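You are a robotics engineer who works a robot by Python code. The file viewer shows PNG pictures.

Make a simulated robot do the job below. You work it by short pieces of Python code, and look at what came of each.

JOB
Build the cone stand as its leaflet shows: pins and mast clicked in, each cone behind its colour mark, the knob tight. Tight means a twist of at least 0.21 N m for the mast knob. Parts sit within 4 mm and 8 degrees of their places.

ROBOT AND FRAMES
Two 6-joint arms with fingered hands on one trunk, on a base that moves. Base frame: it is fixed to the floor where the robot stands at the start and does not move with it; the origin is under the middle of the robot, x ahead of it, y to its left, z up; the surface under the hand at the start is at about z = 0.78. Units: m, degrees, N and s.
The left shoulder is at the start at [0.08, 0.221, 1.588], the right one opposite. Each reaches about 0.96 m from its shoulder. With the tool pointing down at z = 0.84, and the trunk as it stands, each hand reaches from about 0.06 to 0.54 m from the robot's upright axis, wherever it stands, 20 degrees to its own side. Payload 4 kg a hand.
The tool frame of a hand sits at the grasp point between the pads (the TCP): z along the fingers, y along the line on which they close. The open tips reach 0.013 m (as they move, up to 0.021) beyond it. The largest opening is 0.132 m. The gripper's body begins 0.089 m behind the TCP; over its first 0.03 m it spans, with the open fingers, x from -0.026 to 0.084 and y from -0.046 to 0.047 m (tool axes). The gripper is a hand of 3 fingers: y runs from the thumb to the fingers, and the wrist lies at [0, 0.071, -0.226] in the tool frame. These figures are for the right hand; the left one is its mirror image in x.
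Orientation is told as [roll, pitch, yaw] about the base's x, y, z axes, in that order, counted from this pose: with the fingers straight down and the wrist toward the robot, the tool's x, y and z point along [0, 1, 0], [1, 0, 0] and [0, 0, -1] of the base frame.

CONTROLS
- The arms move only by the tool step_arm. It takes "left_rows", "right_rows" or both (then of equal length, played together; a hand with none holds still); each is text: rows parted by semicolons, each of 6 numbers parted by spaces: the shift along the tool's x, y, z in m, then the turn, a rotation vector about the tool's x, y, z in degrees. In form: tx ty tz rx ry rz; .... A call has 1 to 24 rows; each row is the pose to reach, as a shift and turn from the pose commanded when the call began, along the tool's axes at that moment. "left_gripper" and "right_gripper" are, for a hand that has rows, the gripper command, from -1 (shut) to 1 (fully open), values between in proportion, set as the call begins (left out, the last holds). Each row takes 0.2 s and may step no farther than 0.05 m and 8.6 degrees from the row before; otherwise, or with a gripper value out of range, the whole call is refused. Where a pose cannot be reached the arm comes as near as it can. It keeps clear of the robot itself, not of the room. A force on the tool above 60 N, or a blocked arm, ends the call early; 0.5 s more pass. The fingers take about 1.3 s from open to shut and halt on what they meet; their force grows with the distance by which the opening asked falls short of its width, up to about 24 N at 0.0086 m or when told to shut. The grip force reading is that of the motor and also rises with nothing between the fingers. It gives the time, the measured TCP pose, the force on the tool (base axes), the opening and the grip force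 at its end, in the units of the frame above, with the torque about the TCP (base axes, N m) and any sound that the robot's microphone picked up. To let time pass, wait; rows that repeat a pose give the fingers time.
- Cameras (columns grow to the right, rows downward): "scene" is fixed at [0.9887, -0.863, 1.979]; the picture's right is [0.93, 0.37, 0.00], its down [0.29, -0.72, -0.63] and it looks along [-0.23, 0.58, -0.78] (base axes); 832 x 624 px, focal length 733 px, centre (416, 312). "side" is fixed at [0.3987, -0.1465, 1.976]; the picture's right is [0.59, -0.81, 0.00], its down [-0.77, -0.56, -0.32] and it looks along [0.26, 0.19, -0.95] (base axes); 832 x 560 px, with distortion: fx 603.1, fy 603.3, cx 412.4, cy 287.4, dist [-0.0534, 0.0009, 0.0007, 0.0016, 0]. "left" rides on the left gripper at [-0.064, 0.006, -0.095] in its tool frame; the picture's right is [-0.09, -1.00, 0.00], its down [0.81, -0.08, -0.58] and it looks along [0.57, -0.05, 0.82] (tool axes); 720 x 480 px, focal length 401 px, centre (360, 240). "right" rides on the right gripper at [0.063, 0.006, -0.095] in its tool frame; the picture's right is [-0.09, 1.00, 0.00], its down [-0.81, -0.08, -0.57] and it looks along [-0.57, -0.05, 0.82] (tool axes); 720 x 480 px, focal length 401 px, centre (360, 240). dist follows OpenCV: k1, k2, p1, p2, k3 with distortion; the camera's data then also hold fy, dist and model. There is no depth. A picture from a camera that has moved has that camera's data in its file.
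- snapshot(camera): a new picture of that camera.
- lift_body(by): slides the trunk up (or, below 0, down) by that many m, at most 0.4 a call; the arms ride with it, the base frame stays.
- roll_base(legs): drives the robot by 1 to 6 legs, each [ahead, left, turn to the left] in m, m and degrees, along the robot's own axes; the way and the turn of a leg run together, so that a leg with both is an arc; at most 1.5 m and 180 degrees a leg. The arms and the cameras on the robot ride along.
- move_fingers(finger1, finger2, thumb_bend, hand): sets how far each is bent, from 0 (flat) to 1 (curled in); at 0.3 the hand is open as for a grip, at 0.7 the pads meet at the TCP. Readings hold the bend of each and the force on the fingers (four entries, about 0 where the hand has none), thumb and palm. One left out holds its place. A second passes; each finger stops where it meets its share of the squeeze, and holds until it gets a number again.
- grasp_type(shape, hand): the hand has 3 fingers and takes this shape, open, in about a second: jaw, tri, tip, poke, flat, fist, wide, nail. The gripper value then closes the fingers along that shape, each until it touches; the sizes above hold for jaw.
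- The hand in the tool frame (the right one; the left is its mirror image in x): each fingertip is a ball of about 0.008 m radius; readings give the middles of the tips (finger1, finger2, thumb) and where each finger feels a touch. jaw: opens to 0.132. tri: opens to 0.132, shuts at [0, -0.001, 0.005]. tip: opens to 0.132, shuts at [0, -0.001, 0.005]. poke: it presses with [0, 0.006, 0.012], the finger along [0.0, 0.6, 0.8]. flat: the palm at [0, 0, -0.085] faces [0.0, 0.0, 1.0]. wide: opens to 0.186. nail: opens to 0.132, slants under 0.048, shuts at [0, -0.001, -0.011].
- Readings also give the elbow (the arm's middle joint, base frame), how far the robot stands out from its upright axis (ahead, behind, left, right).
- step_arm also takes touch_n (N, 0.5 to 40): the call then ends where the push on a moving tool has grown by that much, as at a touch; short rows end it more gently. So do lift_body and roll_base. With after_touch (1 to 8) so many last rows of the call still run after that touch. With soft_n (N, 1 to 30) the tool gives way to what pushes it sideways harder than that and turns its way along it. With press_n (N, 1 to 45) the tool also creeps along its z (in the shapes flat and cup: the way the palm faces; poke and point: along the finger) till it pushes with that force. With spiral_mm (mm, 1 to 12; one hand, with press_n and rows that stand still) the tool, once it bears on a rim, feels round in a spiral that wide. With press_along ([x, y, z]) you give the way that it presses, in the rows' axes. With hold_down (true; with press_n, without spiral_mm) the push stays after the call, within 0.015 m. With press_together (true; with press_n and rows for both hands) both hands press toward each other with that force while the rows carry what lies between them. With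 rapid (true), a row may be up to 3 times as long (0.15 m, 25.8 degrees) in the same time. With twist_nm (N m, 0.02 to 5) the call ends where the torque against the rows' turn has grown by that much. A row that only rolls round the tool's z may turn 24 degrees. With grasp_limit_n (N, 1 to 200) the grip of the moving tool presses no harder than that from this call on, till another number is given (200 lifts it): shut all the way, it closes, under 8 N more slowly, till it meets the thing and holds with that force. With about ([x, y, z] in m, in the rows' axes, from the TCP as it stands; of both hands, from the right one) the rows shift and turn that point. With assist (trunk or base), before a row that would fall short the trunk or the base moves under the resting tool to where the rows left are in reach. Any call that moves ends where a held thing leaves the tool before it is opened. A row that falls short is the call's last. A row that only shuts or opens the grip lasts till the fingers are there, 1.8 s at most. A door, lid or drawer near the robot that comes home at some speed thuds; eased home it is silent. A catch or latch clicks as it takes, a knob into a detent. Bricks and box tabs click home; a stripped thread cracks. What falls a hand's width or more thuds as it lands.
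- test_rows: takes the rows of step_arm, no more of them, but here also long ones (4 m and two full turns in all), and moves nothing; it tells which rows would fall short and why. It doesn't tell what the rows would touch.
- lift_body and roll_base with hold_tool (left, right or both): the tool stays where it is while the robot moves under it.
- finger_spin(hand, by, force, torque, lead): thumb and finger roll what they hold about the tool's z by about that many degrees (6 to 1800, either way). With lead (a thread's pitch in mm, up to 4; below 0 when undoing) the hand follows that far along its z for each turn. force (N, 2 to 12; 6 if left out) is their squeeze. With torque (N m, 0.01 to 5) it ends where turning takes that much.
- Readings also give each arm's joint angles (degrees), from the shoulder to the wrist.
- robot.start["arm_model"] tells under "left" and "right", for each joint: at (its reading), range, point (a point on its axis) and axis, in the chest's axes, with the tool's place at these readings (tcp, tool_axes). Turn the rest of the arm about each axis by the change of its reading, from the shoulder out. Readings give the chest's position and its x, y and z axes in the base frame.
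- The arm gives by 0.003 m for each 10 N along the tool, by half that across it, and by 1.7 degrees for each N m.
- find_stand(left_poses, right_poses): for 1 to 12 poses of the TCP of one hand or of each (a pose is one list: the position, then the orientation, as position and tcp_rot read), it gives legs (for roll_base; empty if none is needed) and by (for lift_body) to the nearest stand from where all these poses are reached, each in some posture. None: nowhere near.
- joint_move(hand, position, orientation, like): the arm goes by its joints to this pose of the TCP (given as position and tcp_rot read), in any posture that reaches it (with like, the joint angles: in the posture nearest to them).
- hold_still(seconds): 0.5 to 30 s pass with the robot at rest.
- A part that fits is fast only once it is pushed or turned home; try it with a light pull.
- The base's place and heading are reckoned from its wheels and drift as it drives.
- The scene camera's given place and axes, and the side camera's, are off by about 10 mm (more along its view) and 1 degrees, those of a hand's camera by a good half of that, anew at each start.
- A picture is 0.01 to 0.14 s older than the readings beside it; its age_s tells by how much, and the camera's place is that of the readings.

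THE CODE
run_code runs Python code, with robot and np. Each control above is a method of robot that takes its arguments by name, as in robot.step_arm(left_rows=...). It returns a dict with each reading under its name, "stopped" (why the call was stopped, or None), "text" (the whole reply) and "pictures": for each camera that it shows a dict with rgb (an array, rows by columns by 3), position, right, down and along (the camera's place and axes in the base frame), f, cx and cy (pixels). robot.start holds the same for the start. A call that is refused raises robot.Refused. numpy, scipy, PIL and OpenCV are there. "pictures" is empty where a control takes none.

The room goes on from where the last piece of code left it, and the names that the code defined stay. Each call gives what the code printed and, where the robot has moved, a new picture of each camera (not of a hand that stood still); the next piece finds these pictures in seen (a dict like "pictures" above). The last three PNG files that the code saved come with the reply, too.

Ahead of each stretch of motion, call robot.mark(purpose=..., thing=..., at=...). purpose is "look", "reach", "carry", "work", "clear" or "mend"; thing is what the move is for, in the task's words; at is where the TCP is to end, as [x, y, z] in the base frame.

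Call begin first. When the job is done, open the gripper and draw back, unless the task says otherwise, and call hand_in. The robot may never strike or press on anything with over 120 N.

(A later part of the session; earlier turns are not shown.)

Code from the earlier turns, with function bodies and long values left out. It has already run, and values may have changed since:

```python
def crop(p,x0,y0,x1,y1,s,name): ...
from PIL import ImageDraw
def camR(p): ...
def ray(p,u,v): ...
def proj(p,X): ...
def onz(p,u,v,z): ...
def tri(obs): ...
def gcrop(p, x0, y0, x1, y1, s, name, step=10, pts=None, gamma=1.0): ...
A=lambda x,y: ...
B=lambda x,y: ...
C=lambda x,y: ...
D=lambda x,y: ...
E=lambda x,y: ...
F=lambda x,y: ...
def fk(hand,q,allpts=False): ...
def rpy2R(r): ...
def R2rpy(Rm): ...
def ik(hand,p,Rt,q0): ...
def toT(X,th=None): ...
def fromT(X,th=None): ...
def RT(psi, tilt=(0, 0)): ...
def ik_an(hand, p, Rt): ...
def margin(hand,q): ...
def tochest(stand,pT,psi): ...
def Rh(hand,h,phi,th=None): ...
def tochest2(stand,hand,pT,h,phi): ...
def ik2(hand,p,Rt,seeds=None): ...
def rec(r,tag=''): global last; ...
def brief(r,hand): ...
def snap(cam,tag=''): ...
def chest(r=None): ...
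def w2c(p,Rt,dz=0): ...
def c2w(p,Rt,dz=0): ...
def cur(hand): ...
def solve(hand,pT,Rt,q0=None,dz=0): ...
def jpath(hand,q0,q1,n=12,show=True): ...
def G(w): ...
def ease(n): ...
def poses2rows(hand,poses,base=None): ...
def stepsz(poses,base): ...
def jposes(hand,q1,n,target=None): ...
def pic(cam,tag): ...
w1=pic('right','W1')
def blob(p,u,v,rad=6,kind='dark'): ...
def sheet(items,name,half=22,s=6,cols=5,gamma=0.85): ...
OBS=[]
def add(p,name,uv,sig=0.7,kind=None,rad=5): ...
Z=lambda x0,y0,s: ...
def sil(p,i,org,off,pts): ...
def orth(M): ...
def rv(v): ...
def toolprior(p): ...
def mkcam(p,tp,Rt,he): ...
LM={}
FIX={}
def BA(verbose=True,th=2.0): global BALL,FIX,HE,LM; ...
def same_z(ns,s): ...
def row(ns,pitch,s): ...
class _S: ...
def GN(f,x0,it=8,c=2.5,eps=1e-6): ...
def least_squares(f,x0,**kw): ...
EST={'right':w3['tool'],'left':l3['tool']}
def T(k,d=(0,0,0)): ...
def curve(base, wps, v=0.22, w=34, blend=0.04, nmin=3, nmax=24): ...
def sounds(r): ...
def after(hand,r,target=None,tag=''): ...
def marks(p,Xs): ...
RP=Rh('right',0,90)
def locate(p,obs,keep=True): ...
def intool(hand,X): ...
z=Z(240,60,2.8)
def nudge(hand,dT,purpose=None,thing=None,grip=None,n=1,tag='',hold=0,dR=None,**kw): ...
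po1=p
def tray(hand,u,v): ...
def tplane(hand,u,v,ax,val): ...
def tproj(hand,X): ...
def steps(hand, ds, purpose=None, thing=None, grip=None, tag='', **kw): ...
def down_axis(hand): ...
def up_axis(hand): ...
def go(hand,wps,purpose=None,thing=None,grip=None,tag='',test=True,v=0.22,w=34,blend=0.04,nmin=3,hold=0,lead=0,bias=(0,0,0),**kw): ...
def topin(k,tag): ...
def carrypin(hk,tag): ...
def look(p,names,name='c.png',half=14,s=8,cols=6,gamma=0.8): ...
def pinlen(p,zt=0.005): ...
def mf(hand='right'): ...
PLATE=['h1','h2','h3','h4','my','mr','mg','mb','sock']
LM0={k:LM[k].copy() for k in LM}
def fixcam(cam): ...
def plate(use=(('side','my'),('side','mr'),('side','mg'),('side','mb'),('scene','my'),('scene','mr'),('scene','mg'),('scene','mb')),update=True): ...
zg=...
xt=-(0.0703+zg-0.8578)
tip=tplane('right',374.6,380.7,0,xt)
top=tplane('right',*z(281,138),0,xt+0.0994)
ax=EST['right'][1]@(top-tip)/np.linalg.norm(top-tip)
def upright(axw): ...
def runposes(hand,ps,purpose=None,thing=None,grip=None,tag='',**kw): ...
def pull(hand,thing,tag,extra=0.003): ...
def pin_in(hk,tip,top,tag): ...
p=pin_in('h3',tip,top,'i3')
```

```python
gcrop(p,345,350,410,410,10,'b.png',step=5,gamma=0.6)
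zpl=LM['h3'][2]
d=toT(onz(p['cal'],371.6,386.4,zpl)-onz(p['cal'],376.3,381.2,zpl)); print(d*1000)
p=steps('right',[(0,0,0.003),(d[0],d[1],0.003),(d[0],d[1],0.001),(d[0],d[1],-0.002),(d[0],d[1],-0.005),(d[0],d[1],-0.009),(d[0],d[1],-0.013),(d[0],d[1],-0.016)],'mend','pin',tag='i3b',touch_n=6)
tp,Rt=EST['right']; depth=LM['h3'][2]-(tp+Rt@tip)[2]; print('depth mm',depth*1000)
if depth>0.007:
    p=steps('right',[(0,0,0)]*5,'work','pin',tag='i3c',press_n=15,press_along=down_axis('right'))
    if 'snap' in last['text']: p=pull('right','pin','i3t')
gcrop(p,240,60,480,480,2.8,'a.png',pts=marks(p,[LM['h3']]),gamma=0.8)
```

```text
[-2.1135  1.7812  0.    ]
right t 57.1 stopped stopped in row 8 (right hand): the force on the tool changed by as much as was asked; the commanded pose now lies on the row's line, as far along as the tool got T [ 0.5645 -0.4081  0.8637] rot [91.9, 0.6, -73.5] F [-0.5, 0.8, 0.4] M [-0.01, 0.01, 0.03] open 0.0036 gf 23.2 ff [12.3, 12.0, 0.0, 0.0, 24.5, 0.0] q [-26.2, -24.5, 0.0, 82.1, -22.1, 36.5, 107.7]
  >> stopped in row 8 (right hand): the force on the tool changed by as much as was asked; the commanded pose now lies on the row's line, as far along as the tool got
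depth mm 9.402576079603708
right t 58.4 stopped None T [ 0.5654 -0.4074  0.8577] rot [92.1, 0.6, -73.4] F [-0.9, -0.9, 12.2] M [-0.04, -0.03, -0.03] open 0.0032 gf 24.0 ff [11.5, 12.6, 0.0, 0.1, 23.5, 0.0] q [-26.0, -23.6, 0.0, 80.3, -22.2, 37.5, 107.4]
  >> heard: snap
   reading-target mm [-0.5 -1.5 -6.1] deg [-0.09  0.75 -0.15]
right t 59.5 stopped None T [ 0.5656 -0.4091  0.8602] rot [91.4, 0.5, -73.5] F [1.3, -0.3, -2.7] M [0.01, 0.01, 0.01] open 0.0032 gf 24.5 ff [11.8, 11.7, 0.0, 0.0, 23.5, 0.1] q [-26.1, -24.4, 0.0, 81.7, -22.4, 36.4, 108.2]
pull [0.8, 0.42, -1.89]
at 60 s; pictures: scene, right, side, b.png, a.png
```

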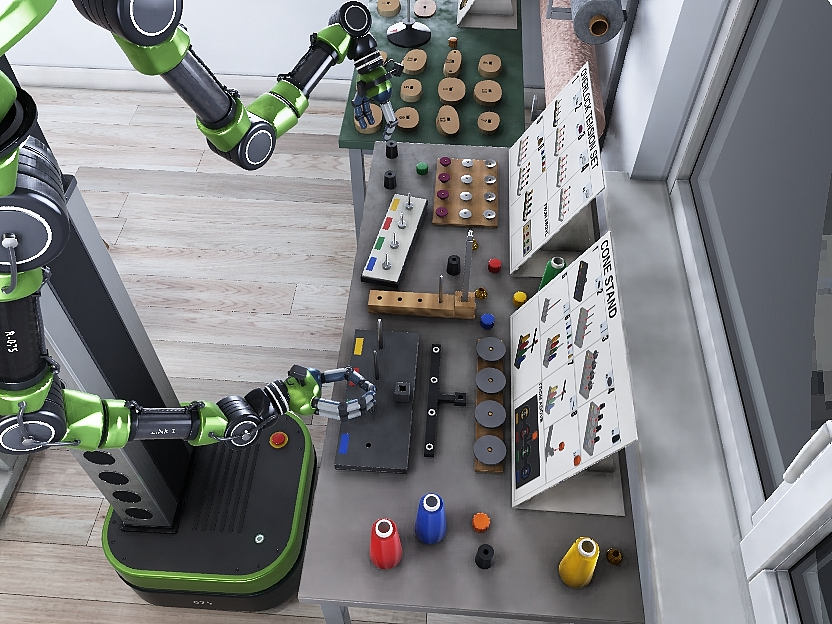

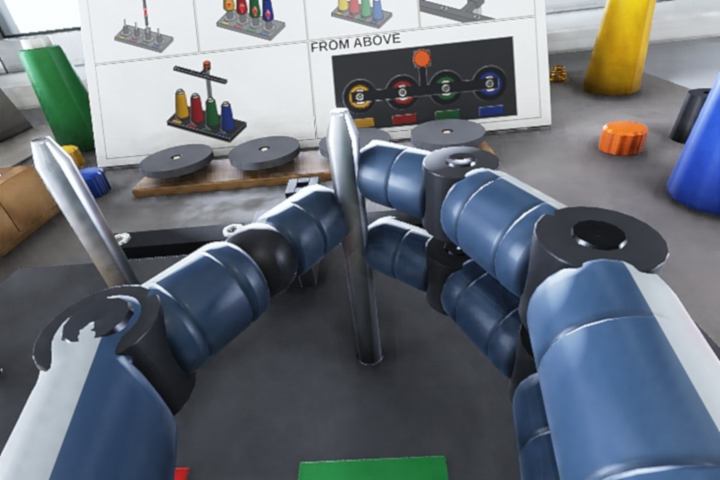

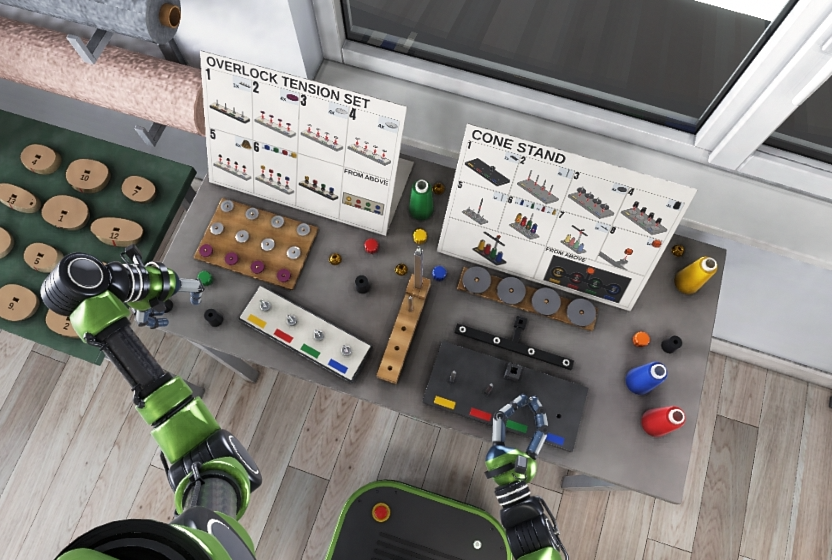

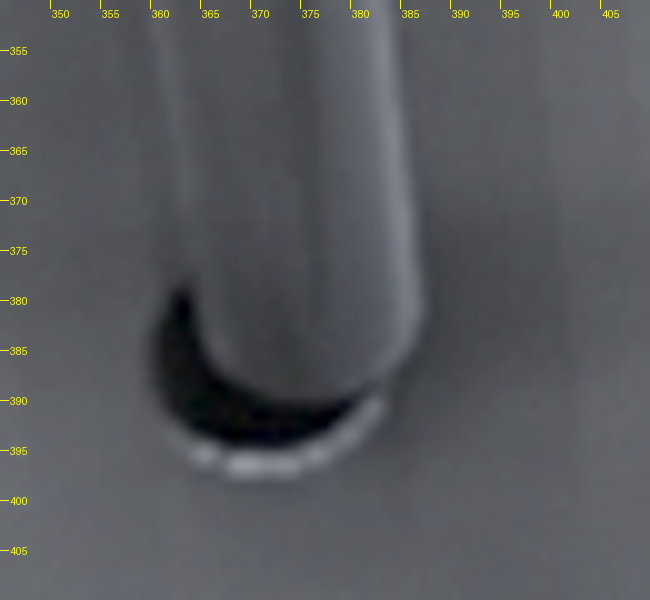

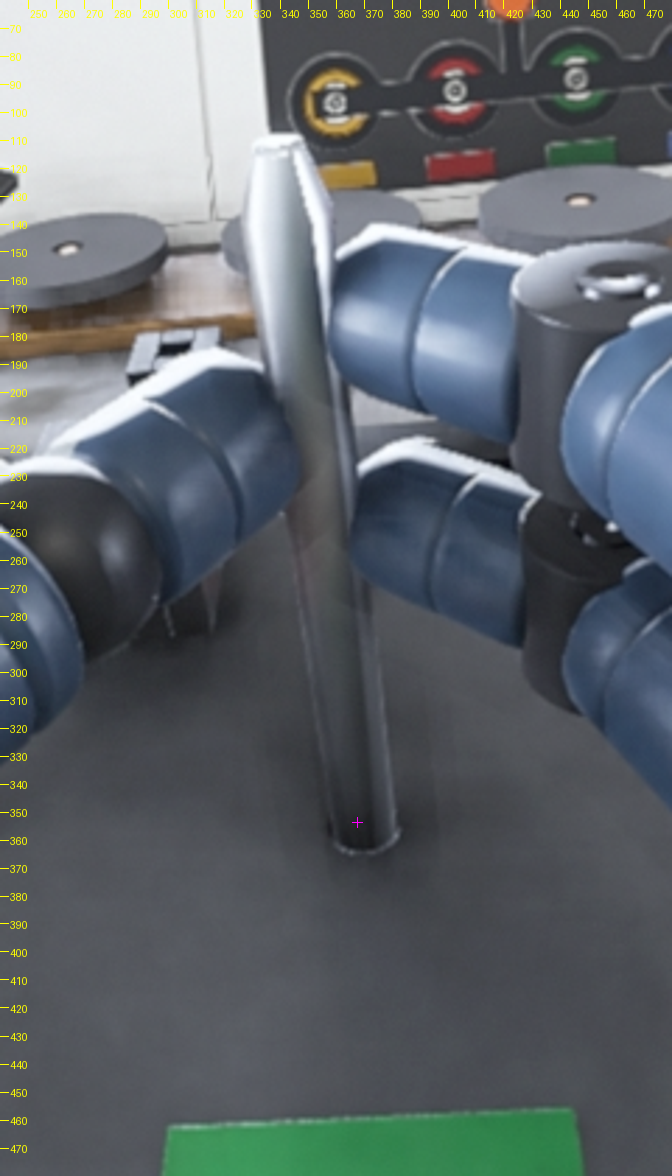

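```python
p=topin('p4b','g4')
plate();
```

```text
reading-target mm [-0.5  1.1  0.7] deg [ 0.28 -0.29 -0.02]
right t 64.5 stopped None T [ 0.676  -0.1405  0.8588] rot [90.3, 0.2, -73.7] F [-0.2, -0.5, 0.0] M [-0.01, -0.01, 0.02] open 0.0256 gf 0.0 ff [0.0, 0.1, 0.0, 0.0, 0.0, 0.1] q [-53.2, 18.1, 0.0, 37.5, 23.9, 37.4, 70.4]
plate shift mm [-0.0178 -0.0593] deg 0.0029425978222268824 res [ 0.1  0.  -0.1 -0.   0.  -0.   0.   0.  -0.  -0.  -0.  -0.   0.  -0.  -0.   0. ]
at 65 s; pictures: scene, right, side, a.png
```

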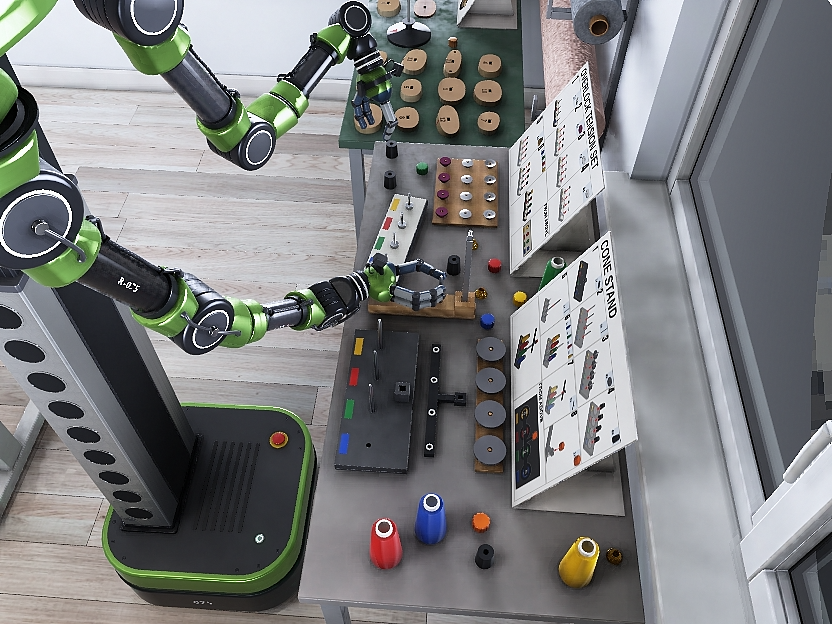

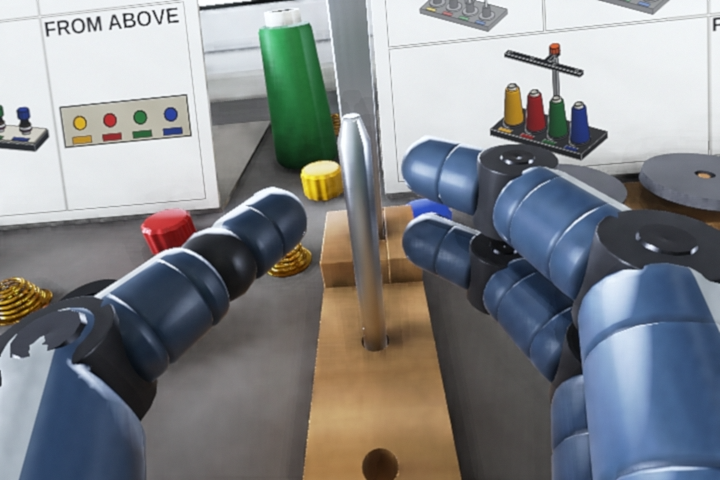

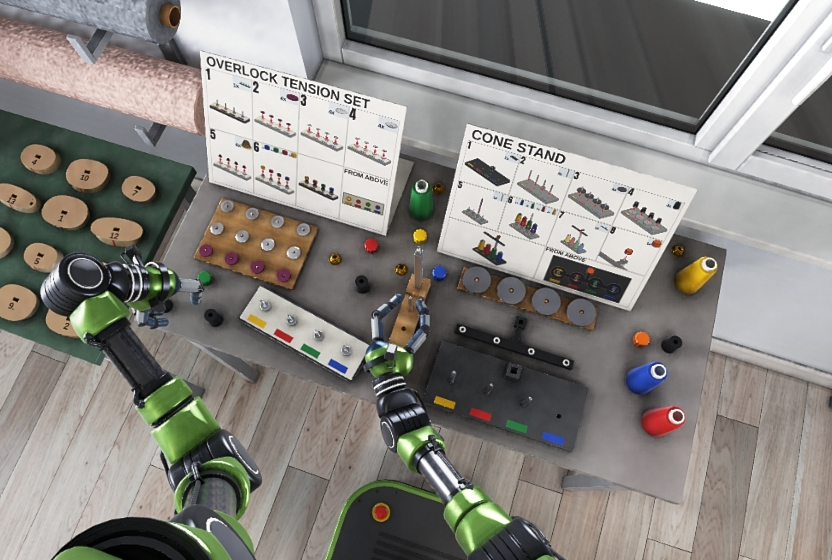

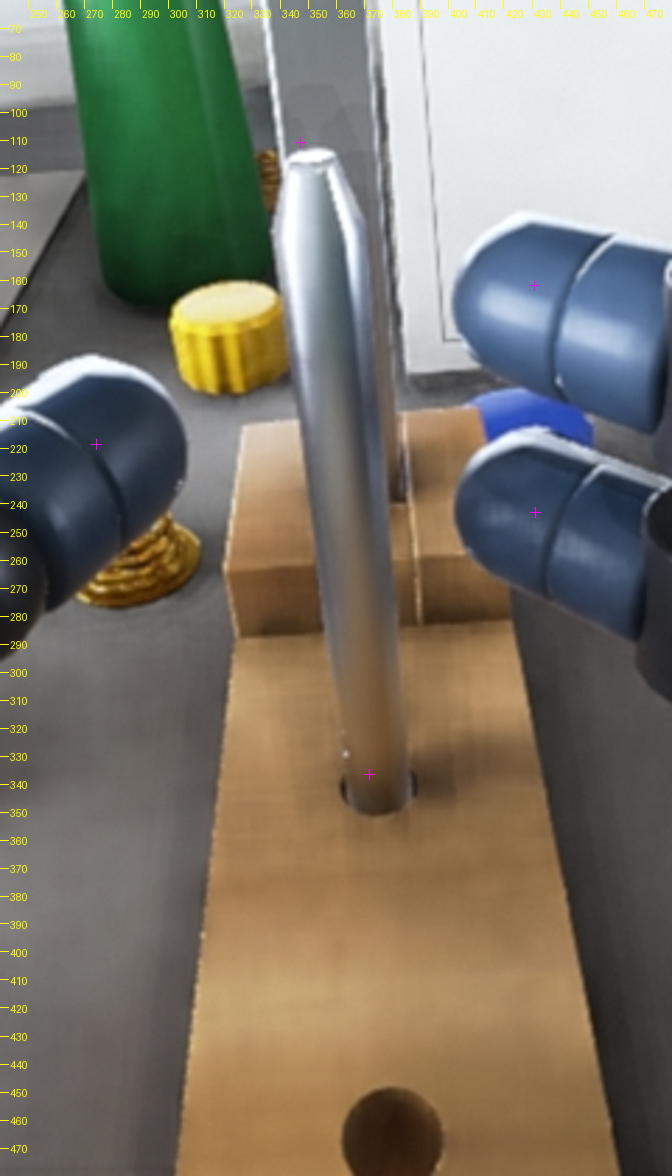

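```python
locate(p,[('p4',z(312,157),1),('p4b',z(379,788),1),('p3b',z(392.5,1138),1),('yelk',z(229,303),1.5),('green',(282,13),1.5),('d2',(705,174),1.5)])
it=intool('right',LM['p4b']); print(intool('right',LM['p4']),it)
p=nudge('right',(it[2]-0.0047,-(it[1]-0.0007),0),grip=-1,tag='g4c',hold=3); pg=p
if min(last['right_finger forces'][:2])>5:
    locate(p,[('p3b',blob(p,378,466,24),3),('green',(280,13),3)],keep=False) if False else None
    zg=0.5*(toT(EST['right'][0])[2]+toT(pic('right','g4')['tool'][0])[2])
    c=toT(EST['right'][0]); h=T('h4',(-0.005,0.0004,0))
    p=go('right',[(c+[0,0,0.05],RP),((0.53,-0.185,0.91),RP),((0.53,h[1]+0.025,0.912),RP),((h[0],h[1],0.912),RP),((h[0],h[1],0.886),RP)],'carry','pin',tag='o4',v=0.19,blend=[0.02,0.04,0.02,0.012])
    gcrop(p,240,60,480,480,2.8,'a.png',pts=marks(p,[LM['h4']]),gamma=0.8)
    gcrop(p,345,320,410,420,10,'b.png',step=5,gamma=0.6)
    look(p,['d1','d2','d3','d4','bluek','yelk','lf_bl','lf_br','green','knob','k4','e1','e2','e4','h4'],'c.png')
```

```text
located T [ 0.6769 -0.1397  0.8596] shift mm [0.8 0.5 0.9] [ 0.06 -0.03  0.02] {'p4': [0.1, 0.1], 'p4b': [-0.3, -1.2], 'p3b': [-0.0, 0.2], 'yelk': [-0.4, 1.3], 'green': [-0.3, -1.9], 'd2': [-0.1, 0.5]}
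[0.027  0.002  0.0037] [-0.0511  0.0022  0.0034]
   reading-target mm [ 0.4 -0.6 -0.1] deg [-0.09  0.1   0.  ]
right t 66.0 stopped None T [ 0.6757 -0.1416  0.8589] rot [90.3, 0.2, -73.7] F [-0.2, -0.6, -1.7] M [0.02, 0.0, -0.02] open 0.0059 gf 23.9 ff [10.9, 10.5, 0.0, 0.0, 20.6, 0.0] q [-53.2, 17.7, 0.0, 38.1, 24.1, 37.1, 70.2]
   reading-target mm [-0.9 -0.7  0.8] deg [ 0.08 -0.21 -0.05]
right t 70.4 stopped None T [ 0.5626 -0.4792  0.8859] rot [90.2, 0.0, -73.7] F [0.2, -0.5, -0.4] M [-0.01, 0.01, -0.02] open 0.0057 gf 23.9 ff [10.1, 10.0, 0.0, 0.1, 20.4, 0.1] q [2.6, -29.6, 0.0, 90.8, -61.2, 49.3, 140.1]
at 70 s; pictures: scene, right, side, a.png, b.png, c.png
```

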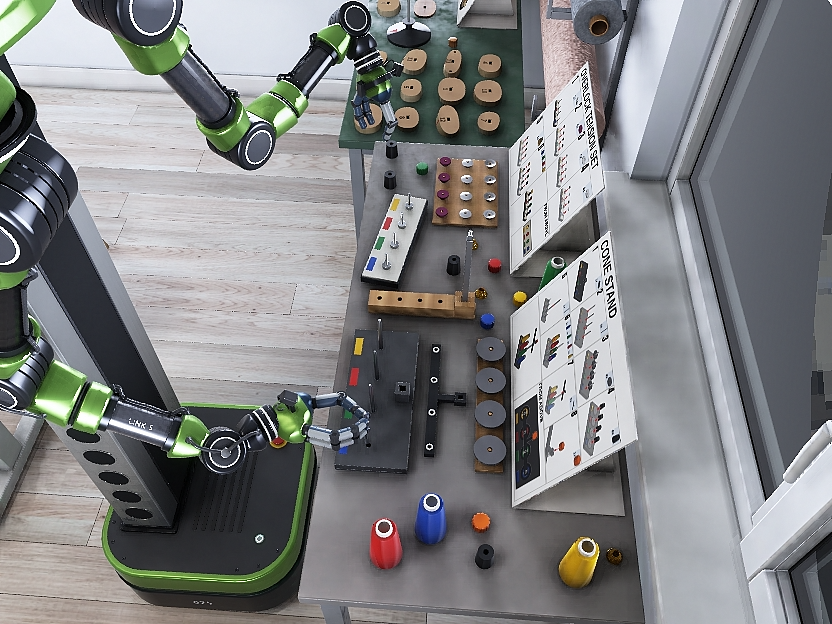

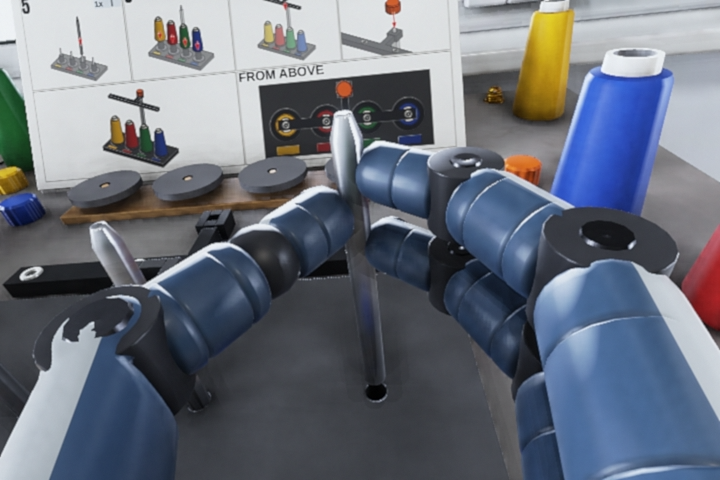

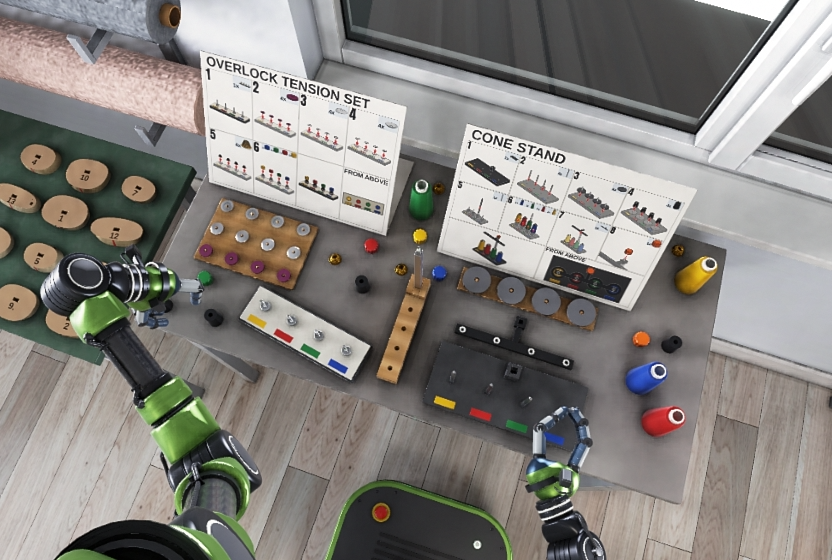

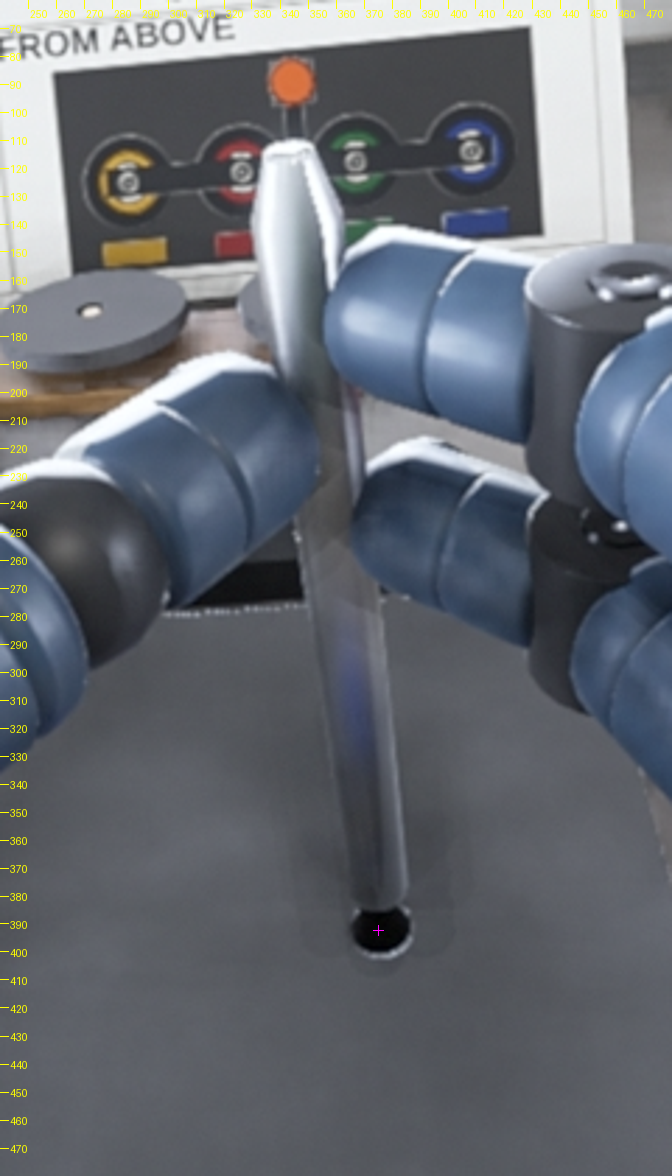

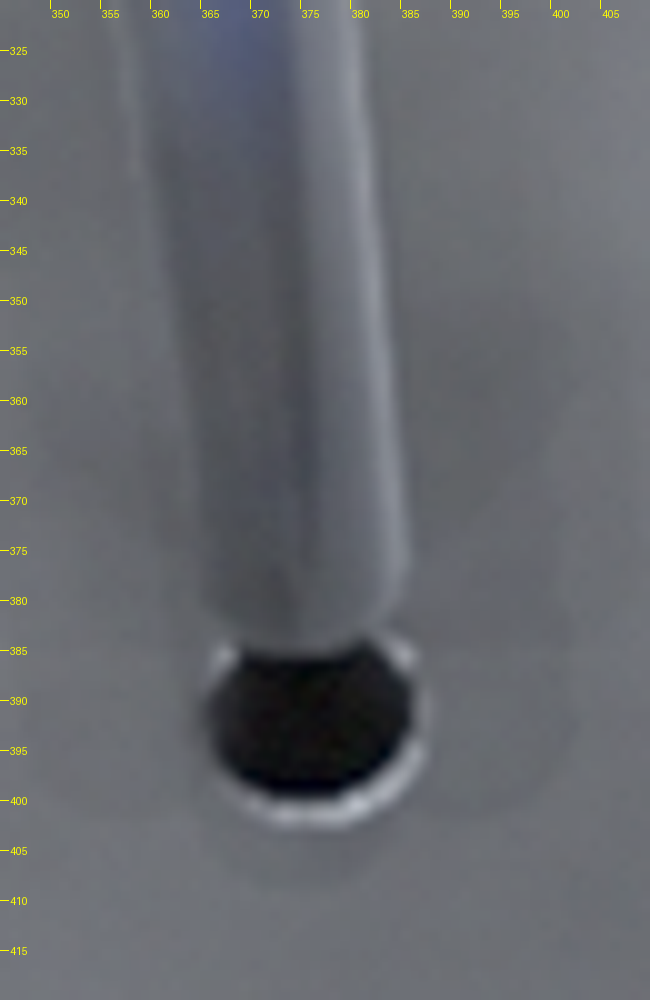

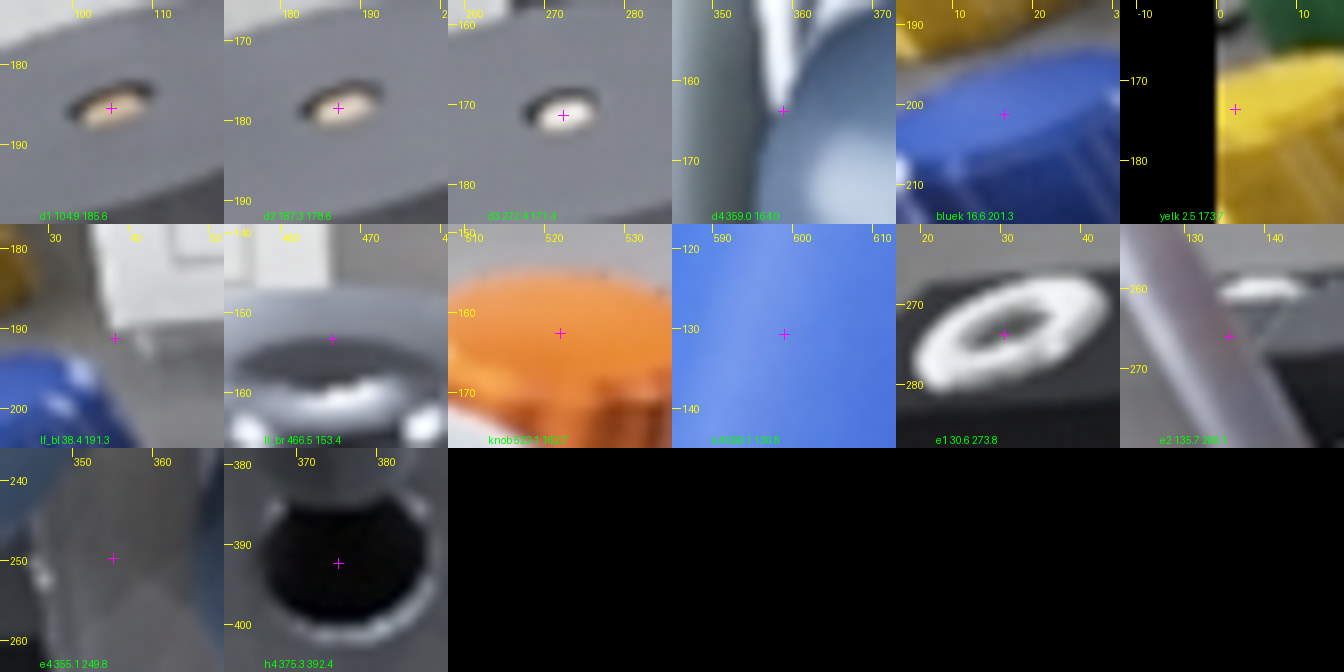

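```python
locate(p,[('h4',(376.0,390.8),0.5),('d1',(104.9,184.9),0.7),('d2',(187.6,178),0.7),('d3',(272.3,170.7),0.7),('lf_bl',(37.8,190.6),1),('e1',(31.3,273.3),0.7),('knob',(522,162.2),1.2),('blue',(634,53),2)])
xt=-(0.0703+0.8598-0.8578)
tip=tplane('right',375.4,377.0,0,xt); top=tplane('right',*z(288,149),0,xt+0.0994)
print(xt,tip,top)
p=pin_in('h4',tip,top,'i4')
```

```text
located T [ 0.563  -0.4794  0.8864] shift mm [-0.2  0.6 -0.4] [-0.02  0.05 -0.05] {'h4': [-0.1, 0.0], 'd1': [0.2, 0.1], 'd2': [-0.2, 0.0], 'd3': [0.2, 0.1], 'lf_bl': [0.7, 0.2], 'e1': [-0.2, -0.1], 'knob': [-0.1, -0.2], 'blue': [0.1, 0.3]}
-0.07230000000000003 [-0.0723  0.0009  0.0039] [ 0.0271 -0.0002  0.0062]
tip to hole mm [  1.9375   0.5389 -11.4914]
right t 72.6 stopped stopped in row 8 (right hand): the force on the tool changed by as much as was asked; the commanded pose now lies on the row's line, as far along as the tool got T [ 0.5646 -0.4799  0.8634] rot [91.0, 0.1, -73.7] F [0.3, -0.5, -1.5] M [-0.01, 0.01, 0.02] open 0.0057 gf 23.8 ff [10.2, 10.3, 0.1, 0.1, 21.0, 0.0] q [2.7, -27.2, 0.0, 84.7, -58.0, 51.6, 135.1]
  >> stopped in row 8 (right hand): the force on the tool changed by as much as was asked; the commanded pose now lies on the row's line, as far along as the tool got
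depth mm 10.452740910077086
right t 73.9 stopped None T [ 0.5639 -0.4796  0.8594] rot [91.6, 0.4, -73.6] F [-0.4, -0.9, 11.5] M [-0.02, -0.03, -0.05] open 0.0057 gf 24.2 ff [10.0, 11.4, 0.1, 0.0, 21.2, 0.0] q [2.6, -26.2, 0.0, 82.2, -56.4, 52.9, 133.0]
  >> heard: snap
   reading-target mm [ 0.4  0.5 -6.9] deg [-0.    0.65 -0.07]
right t 75.0 stopped None T [ 0.565  -0.4788  0.8607] rot [91.0, 0.4, -73.7] F [-1.8, 0.2, -1.3] M [-0.05, 0.02, 0.03] open 0.0058 gf 23.9 ff [9.9, 11.1, 0.0, 0.1, 21.6, 0.0] q [2.6, -26.7, 0.0, 83.4, -57.3, 52.2, 134.3]
pull [0.04, -0.43, -0.23]
at 75 s; pictures: scene, right, side, a.png
```

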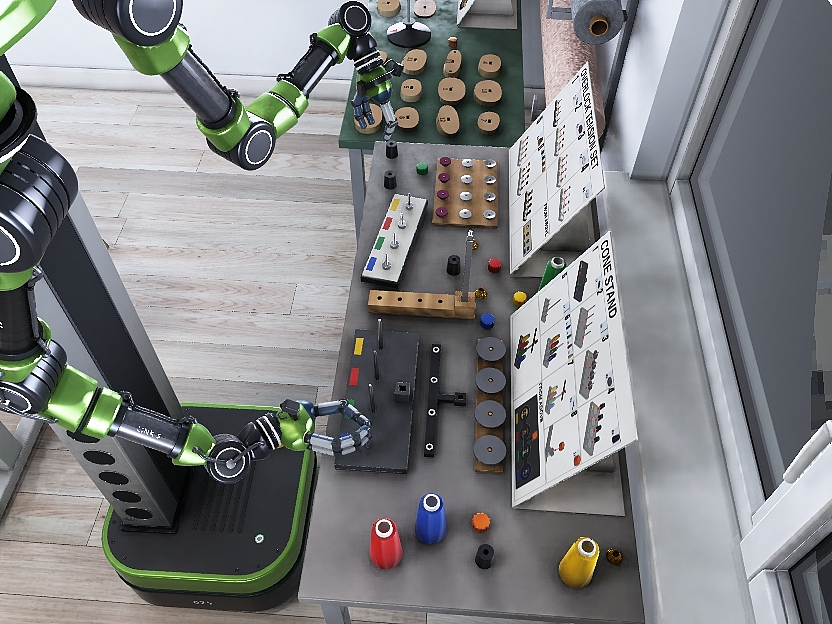

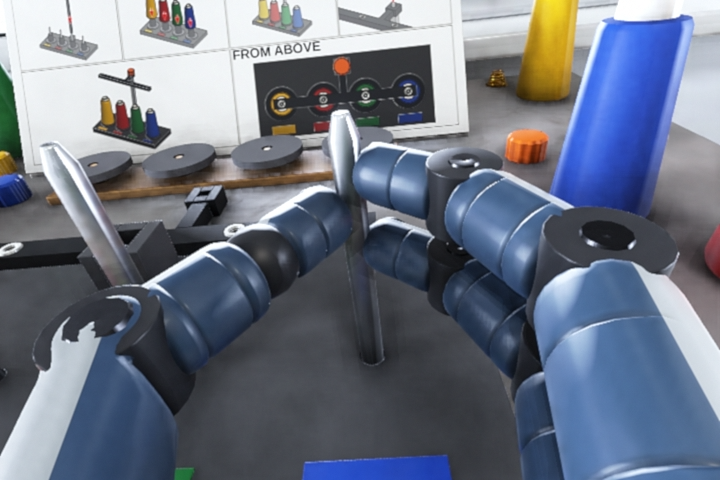

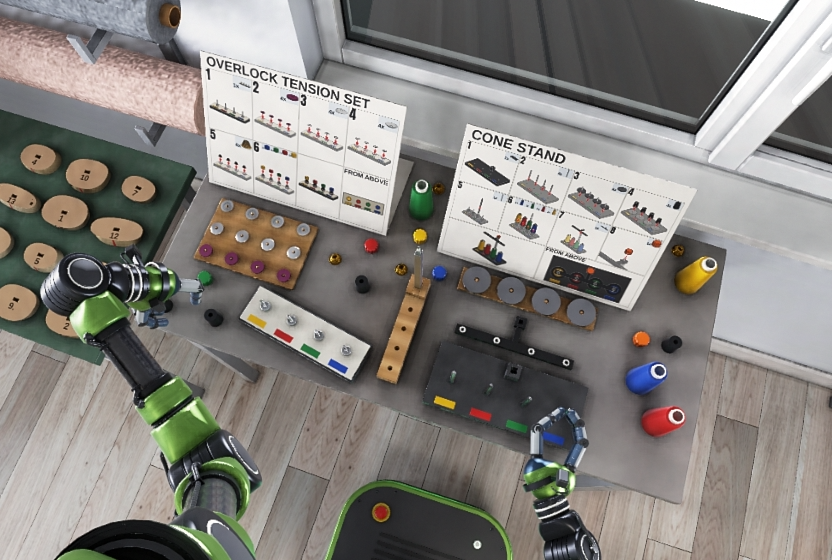

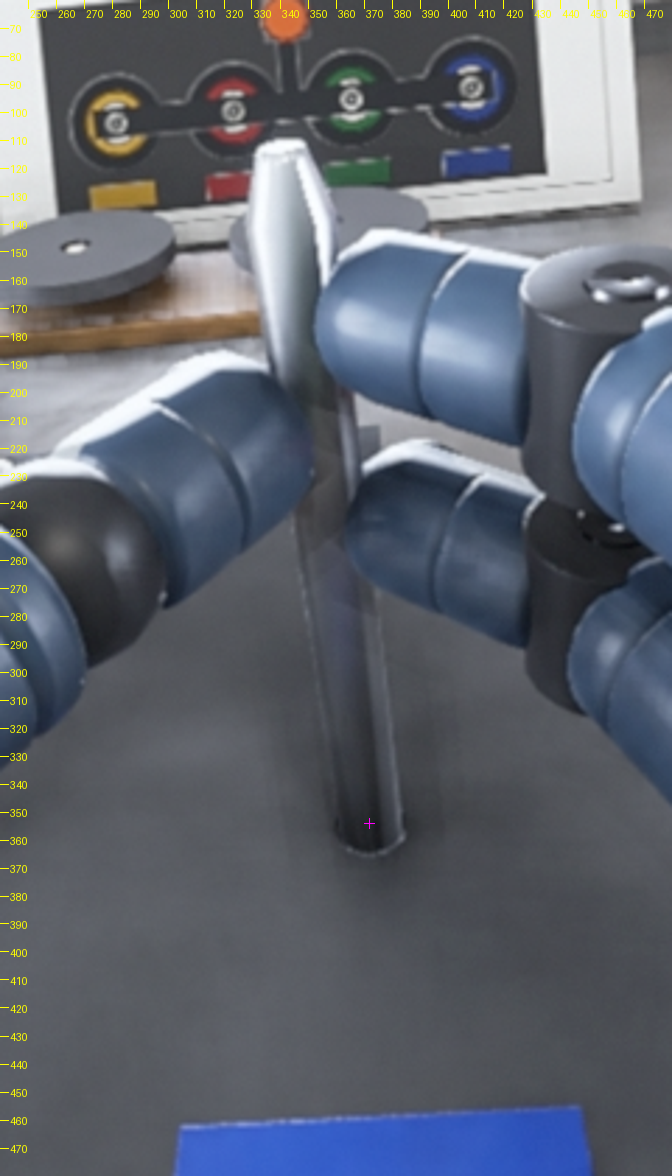

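```python
p=steps('right',[(0,0,0.0012)]*3,'work','pin',tag='i4t2'); print(mf())
# plan: from here to the discs
for k,hd in [('d4',-35),('d3',-35),('d2',-35),('d1',-35),('d1',-20)]:
    q,e=solve('right',T(k),Rh('right',hd,0),[0,20,0,60,35,-60,118]); print(k,hd,np.round(q),round(e,4))
for k,hd,zz in [('h1',-35,0.91),('h1',-35,0.815),('h4',-35,0.91),('h4',-35,0.815),('h1',0,0.91),('h4',0,0.91)]:
    h=T(k); q,e=solve('right',(h[0],h[1],zz),Rh('right',hd,0),[0,0,0,100,35,-80,130]); print(k,hd,np.round(q),round(e,4))
print(last['right_joint angles'])
```

```text
reading-target mm [-0.  -0.4 -0.9] deg [0.01 0.1  0.  ]
right t 75.7 stopped None T [ 0.5649 -0.4793  0.861 ] rot [90.9, 0.4, -73.7] F [-0.8, 0.2, -4.5] M [-0.06, 0.05, 0.04] open 0.0058 gf 24.1 ff [10.1, 10.8, 0.1, 0.0, 21.6, 0.0] q [2.8, -26.8, 0.0, 83.6, -57.5, 52.2, 134.6]
[-0.17, -0.29, -3.79]
d4 -35 [ -1.  28.   0.  54.  36. -61. 115.] 0.0
d3 -35 [ -8.  29.   0.  52.  34. -56. 121.] 0.0
d2 -35 [-16.  33.   0.  45.  32. -49. 127.] 0.0
d1 -35 [-23.  42.   0.  29.  31. -40. 130.] 0.0
d1 -20 [-21.  51.   0.  12.  45. -42. 104.] 0.0014
h1 -35 [-34.   3.   0. 106.  14. -72. 160.] 0.0
h1 -35 [-34.   2.   0.  92.  15. -57. 156.] 0.0
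h4 -35 [ -1.  -7.   0. 118.  31. -85. 131.] 0.0
h4 -35 [ -1.  -9.   0. 103.  33. -71. 122.] 0.0
h1 0 [-29.   7.   0. 102.  34. -87. 125.] 0.0
h4 0 [   2.   -1.    0.  111.   42. -106.  103.] 0.0
[2.8, -26.8, 0.0, 83.6, -57.5, 52.2, 134.6]
at 76 s; pictures: scene, side
```

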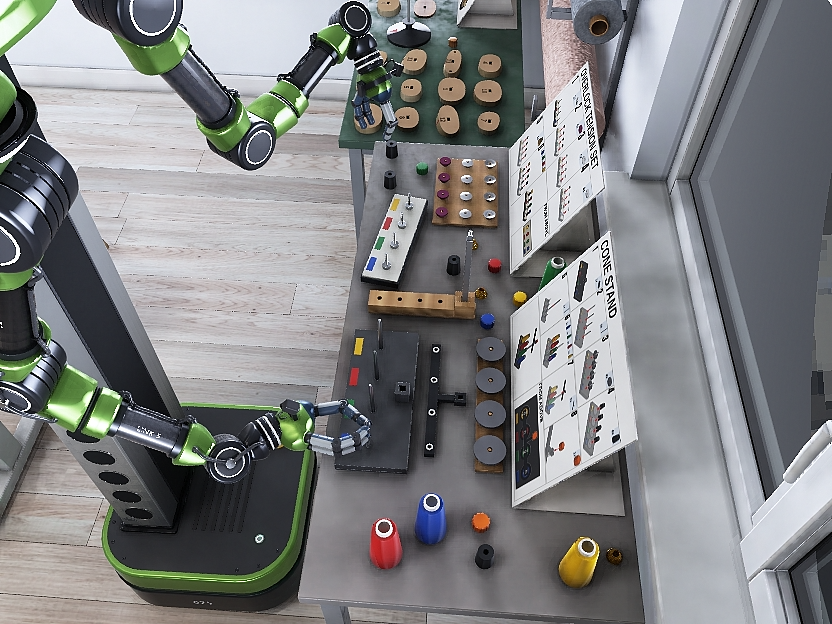

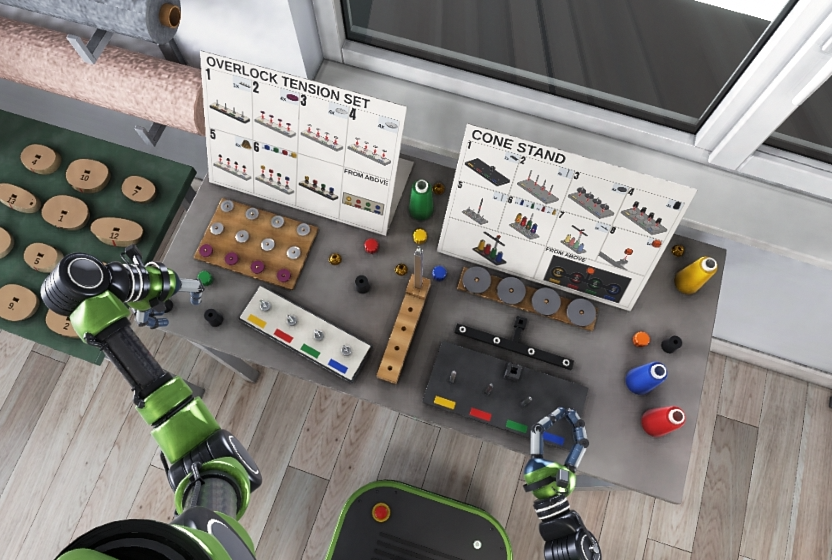

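```python
BA(th=3)
for k in ['d1','d2','d3','d4','h1','h4','k1','k2','k3','k4','knob','hub','e1','e4','sock','mast','blue']: print(k,toT(LM[k]))
def circ(c,r,n=48): return [np.array(c)+r*np.array([np.cos(t),np.sin(t),0]) for t in np.linspace(0,2*np.pi,n,endpoint=False)]
def overlay(p,box,s,name,Xs,gamma=0.8,step=10):
    im=gcrop(p,*box,s,None,step=step,gamma=gamma); d=ImageDraw.Draw(im)
    for X in Xs:
        u,v=proj(p['cal'] if 'cal' in p else p,X); x,y=(u-box[0])*s,(v-box[1])*s; d.ellipse([x-1,y-1,x+1,y+1],fill=(255,0,255))
    im.save(name)
print([np.linalg.norm(onz(w1['cal'],u,v,LM['d2'][2])-LM['d2']) for u,v in [(302.5,25),(359.6,24)]])
pp=pic('right','g3')
overlay(pp,(590,110,720,210),9,'a.png',circ(LM['d2'],0.029)+circ(LM['d2']-[0,0,0.006],0.029)+circ(LM['d2'],0.0045,16))
overlay(po1,(480,115,700,200),6,'b.png',circ(LM['d4'],0.029)+circ(LM['d4']-[0,0,0.006],0.029))
```

```text
rms 0.33312281293385976 sil mm 0.4449031869314548 ball 0.008124819466570801
right [-6.4117  0.6936  5.2748] [ 0.1039 -0.0722  0.0703] +- [0.3786 0.2658 0.4342] [0.1027 0.0693 0.0699]
left [-3.9457 -5.325   4.066 ] [ 0.5458  0.734  -0.1248] +- [0.584  0.4393 0.5147] [0.1794 0.1432 0.1323]
side W3 [11.  -2.5  0.2] [ 0.11  0.01 -1.41]
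scene W3 [-5.  -1.1  3.1] [-0.34 -0.08 -1.12]
right W2 [-0.1 -0.2  0.1] [-0.03 -0.02 -0.01]
right W1 [ 0.  -0.2 -0.4] [ 0.01  0.01 -0.03]
right W3 [ 0.3 -0.  -0.5] [-0.07  0.02 -0.01]
right afterroll [ 0.  -0.2 -0.1] [-0.01  0.01  0.01]
left afterroll [-0.1 -0.3  0. ] [-0.01  0.    0.01]
left W1 [-0.4 -0.1  0.1] [-0.01  0.02  0.02]
left W3 [0.1 0.2 0.1] [-0.01 -0.01 -0.02]
right g1 [0.4 0.4 0.3] [0.02 0.01 0.07]
right g1c [0.5 0.4 0.4] [-0.01  0.    0.06]
right g2 [-0.2 -0.3  0. ] [ 0.03 -0.01 -0.03]
right o2 [0.3 0.3 0.4] [ 0.   -0.02  0.01]
right g3 [-0.2  0.4  0.3] [-0.   -0.02 -0.  ]
right o3 [-0.5 -0.6 -0.3] [ 0.02 -0.01 -0.05]
right g4 [0.3 0.2 0.4] [ 0.04 -0.02  0.01]
right o4 [-0.3  0.1 -0.7] [-0.04  0.05 -0.01]
d1 [ 0.7862 -0.2511  0.8027]
d2 [ 0.7862 -0.3249  0.8028]
d3 [ 0.7863 -0.3991  0.8027]
d4 [ 0.7864 -0.4731  0.8027]
h1 [ 0.5689 -0.2641  0.8023]
h4 [ 0.5692 -0.4801  0.8023]
k1 [0.5331 0.3503 0.8158]
k2 [0.54   0.2364 0.8159]
k3 [ 0.7035 -0.0289  0.8158]
k4 [ 0.7811 -0.6642  0.8159]
knob [ 0.7734 -0.6046  0.7977]
hub [ 0.7304 -0.362   0.7942]
e1 [ 0.6781 -0.2539  0.7927]
e4 [ 0.6782 -0.4701  0.7928]
sock [ 0.6211 -0.372   0.8281]
mast [ 0.7308 -0.1417  1.0183]
blue [ 0.6894 -0.619   0.8922]
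[np.float64(0.028939381611937254), np.float64(0.029490514246180544)]
at 76 s; pictures: a.png, b.png
```

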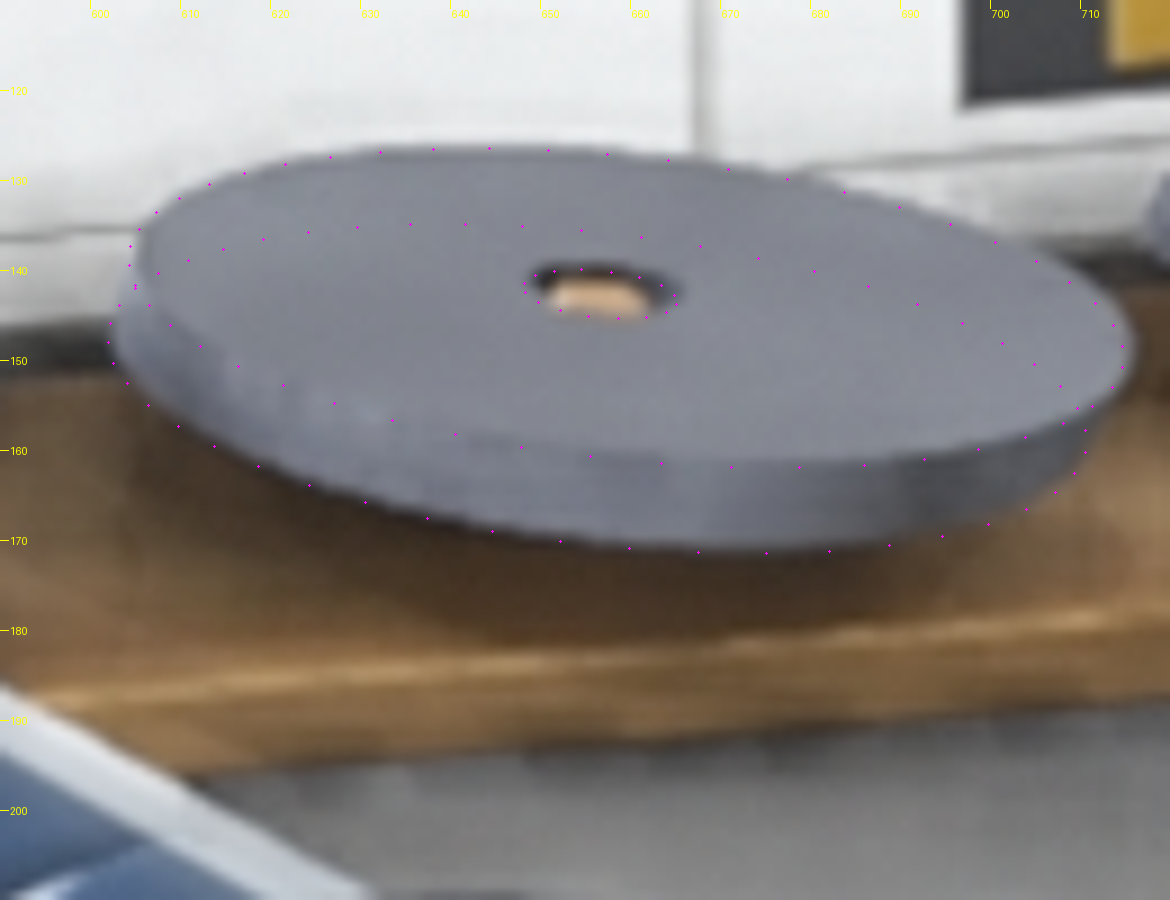

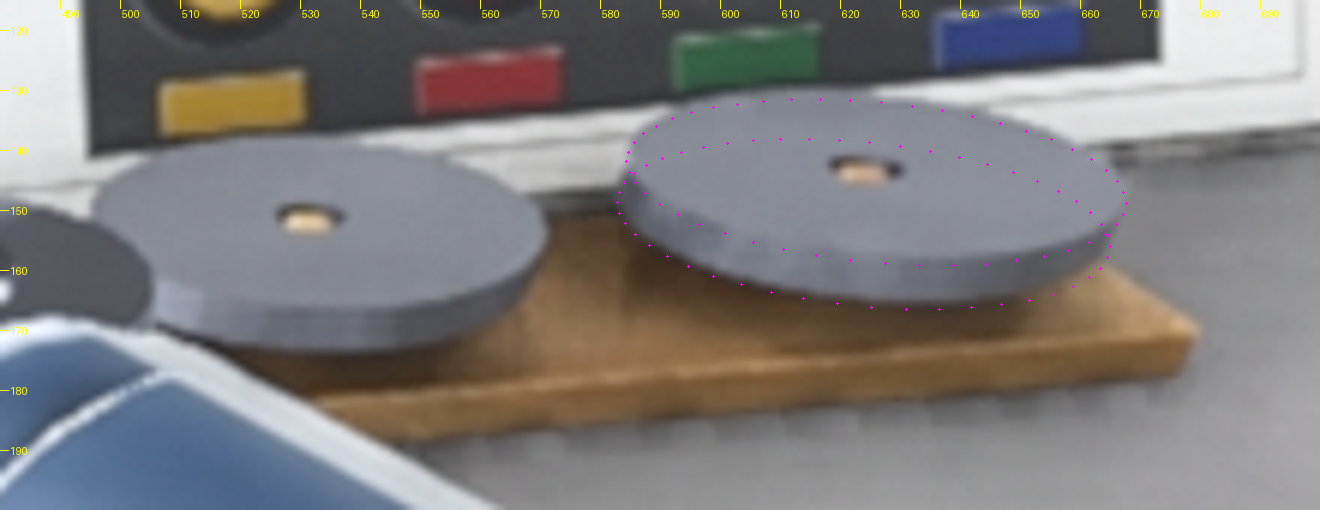

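```python
LM0.update({k:LM[k].copy() for k in LM})
REF={(o[0]['cam'],o[1]):np.array(o[2:4])-proj(FIX[o[0]['cam']],LM0[o[1]]) for o in OBS if o[0]['cam'] in FIX and o[1] in PLATE}
RD=Rh('right',-35,0)
qa,e=solve('right',(0.575,-0.48,0.95),Rh('right',-12,80)); print(qa,e)
d4=T('d4'); qb,e=solve('right',(d4[0]-0.005,d4[1],0.875),RD,[0,20,0,60,35,-60,118]); print(qb,e)
jpath('right',qa,qb,10);
```

```text
[-16.5973 -34.72     0.     112.4542 -68.0353  11.603  162.6618] 8.26895955665953e-12
[ -0.6509  24.7194   0.      70.9166  32.7966 -72.2324 123.0472] 4.034380268037489e-09
0.0 tcp [ 0.575 -0.48   0.95 ] z [ 0.9633 -0.2048 -0.1737] y [-0.2079 -0.9782  0.    ] wrist [ 0.343  -0.503   0.9892]
0.1 tcp [ 0.6115 -0.5121  0.9321] z [ 0.9021 -0.3597 -0.2385] y [-0.3813 -0.9231 -0.05  ] wrist [ 0.3811 -0.4962  0.9824]
0.2 tcp [ 0.6414 -0.5392  0.9092] z [ 0.8125 -0.4776 -0.3344] y [-0.528  -0.8461 -0.0743] wrist [ 0.4208 -0.4912  0.9795]
0.3 tcp [ 0.6659 -0.5584  0.8839] z [ 0.7034 -0.5501 -0.4502] y [-0.6425 -0.763  -0.0716] wrist [ 0.4618 -0.4883  0.9804]
0.4 tcp [ 0.6864 -0.5681  0.8592] z [ 0.5842 -0.5741 -0.5738] y [-0.7226 -0.6898 -0.0455] wrist [ 0.5035 -0.4874  0.9855]
0.5 tcp [ 0.7043 -0.568   0.8384] z [ 0.463  -0.5515 -0.6939] y [-0.7687 -0.6397 -0.0045] wrist [ 0.5455 -0.4889  0.9946]
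0.6 tcp [ 0.7207 -0.5588  0.8244] z [ 0.3468 -0.488  -0.8011] y [-0.7828 -0.6211  0.0395] wrist [ 0.5871 -0.4927  1.0079]
0.7 tcp [ 0.7365 -0.5422  0.8197] z [ 0.2403 -0.3918 -0.8882] y [-0.768  -0.6364  0.0729] wrist [ 0.628  -0.4988  1.0252]
0.8 tcp [ 0.752  -0.5205  0.8261] z [ 0.1465 -0.2722 -0.9511] y [-0.7269 -0.6817  0.0832] wrist [ 0.6676 -0.5074  1.0466]
0.9 tcp [ 0.7672 -0.4966  0.8445] z [ 0.0665 -0.1388 -0.9881] y [-0.6618 -0.7473  0.0604] wrist [ 0.7054 -0.5181  1.0717]
1.0 tcp [ 0.7814 -0.4731  0.875 ] z [-0.  0. -1.] y [-0.5736 -0.8192 -0.    ] wrist [ 0.7409 -0.531   1.1006]
at 76 s; pictures: none, as the robot has not moved
```

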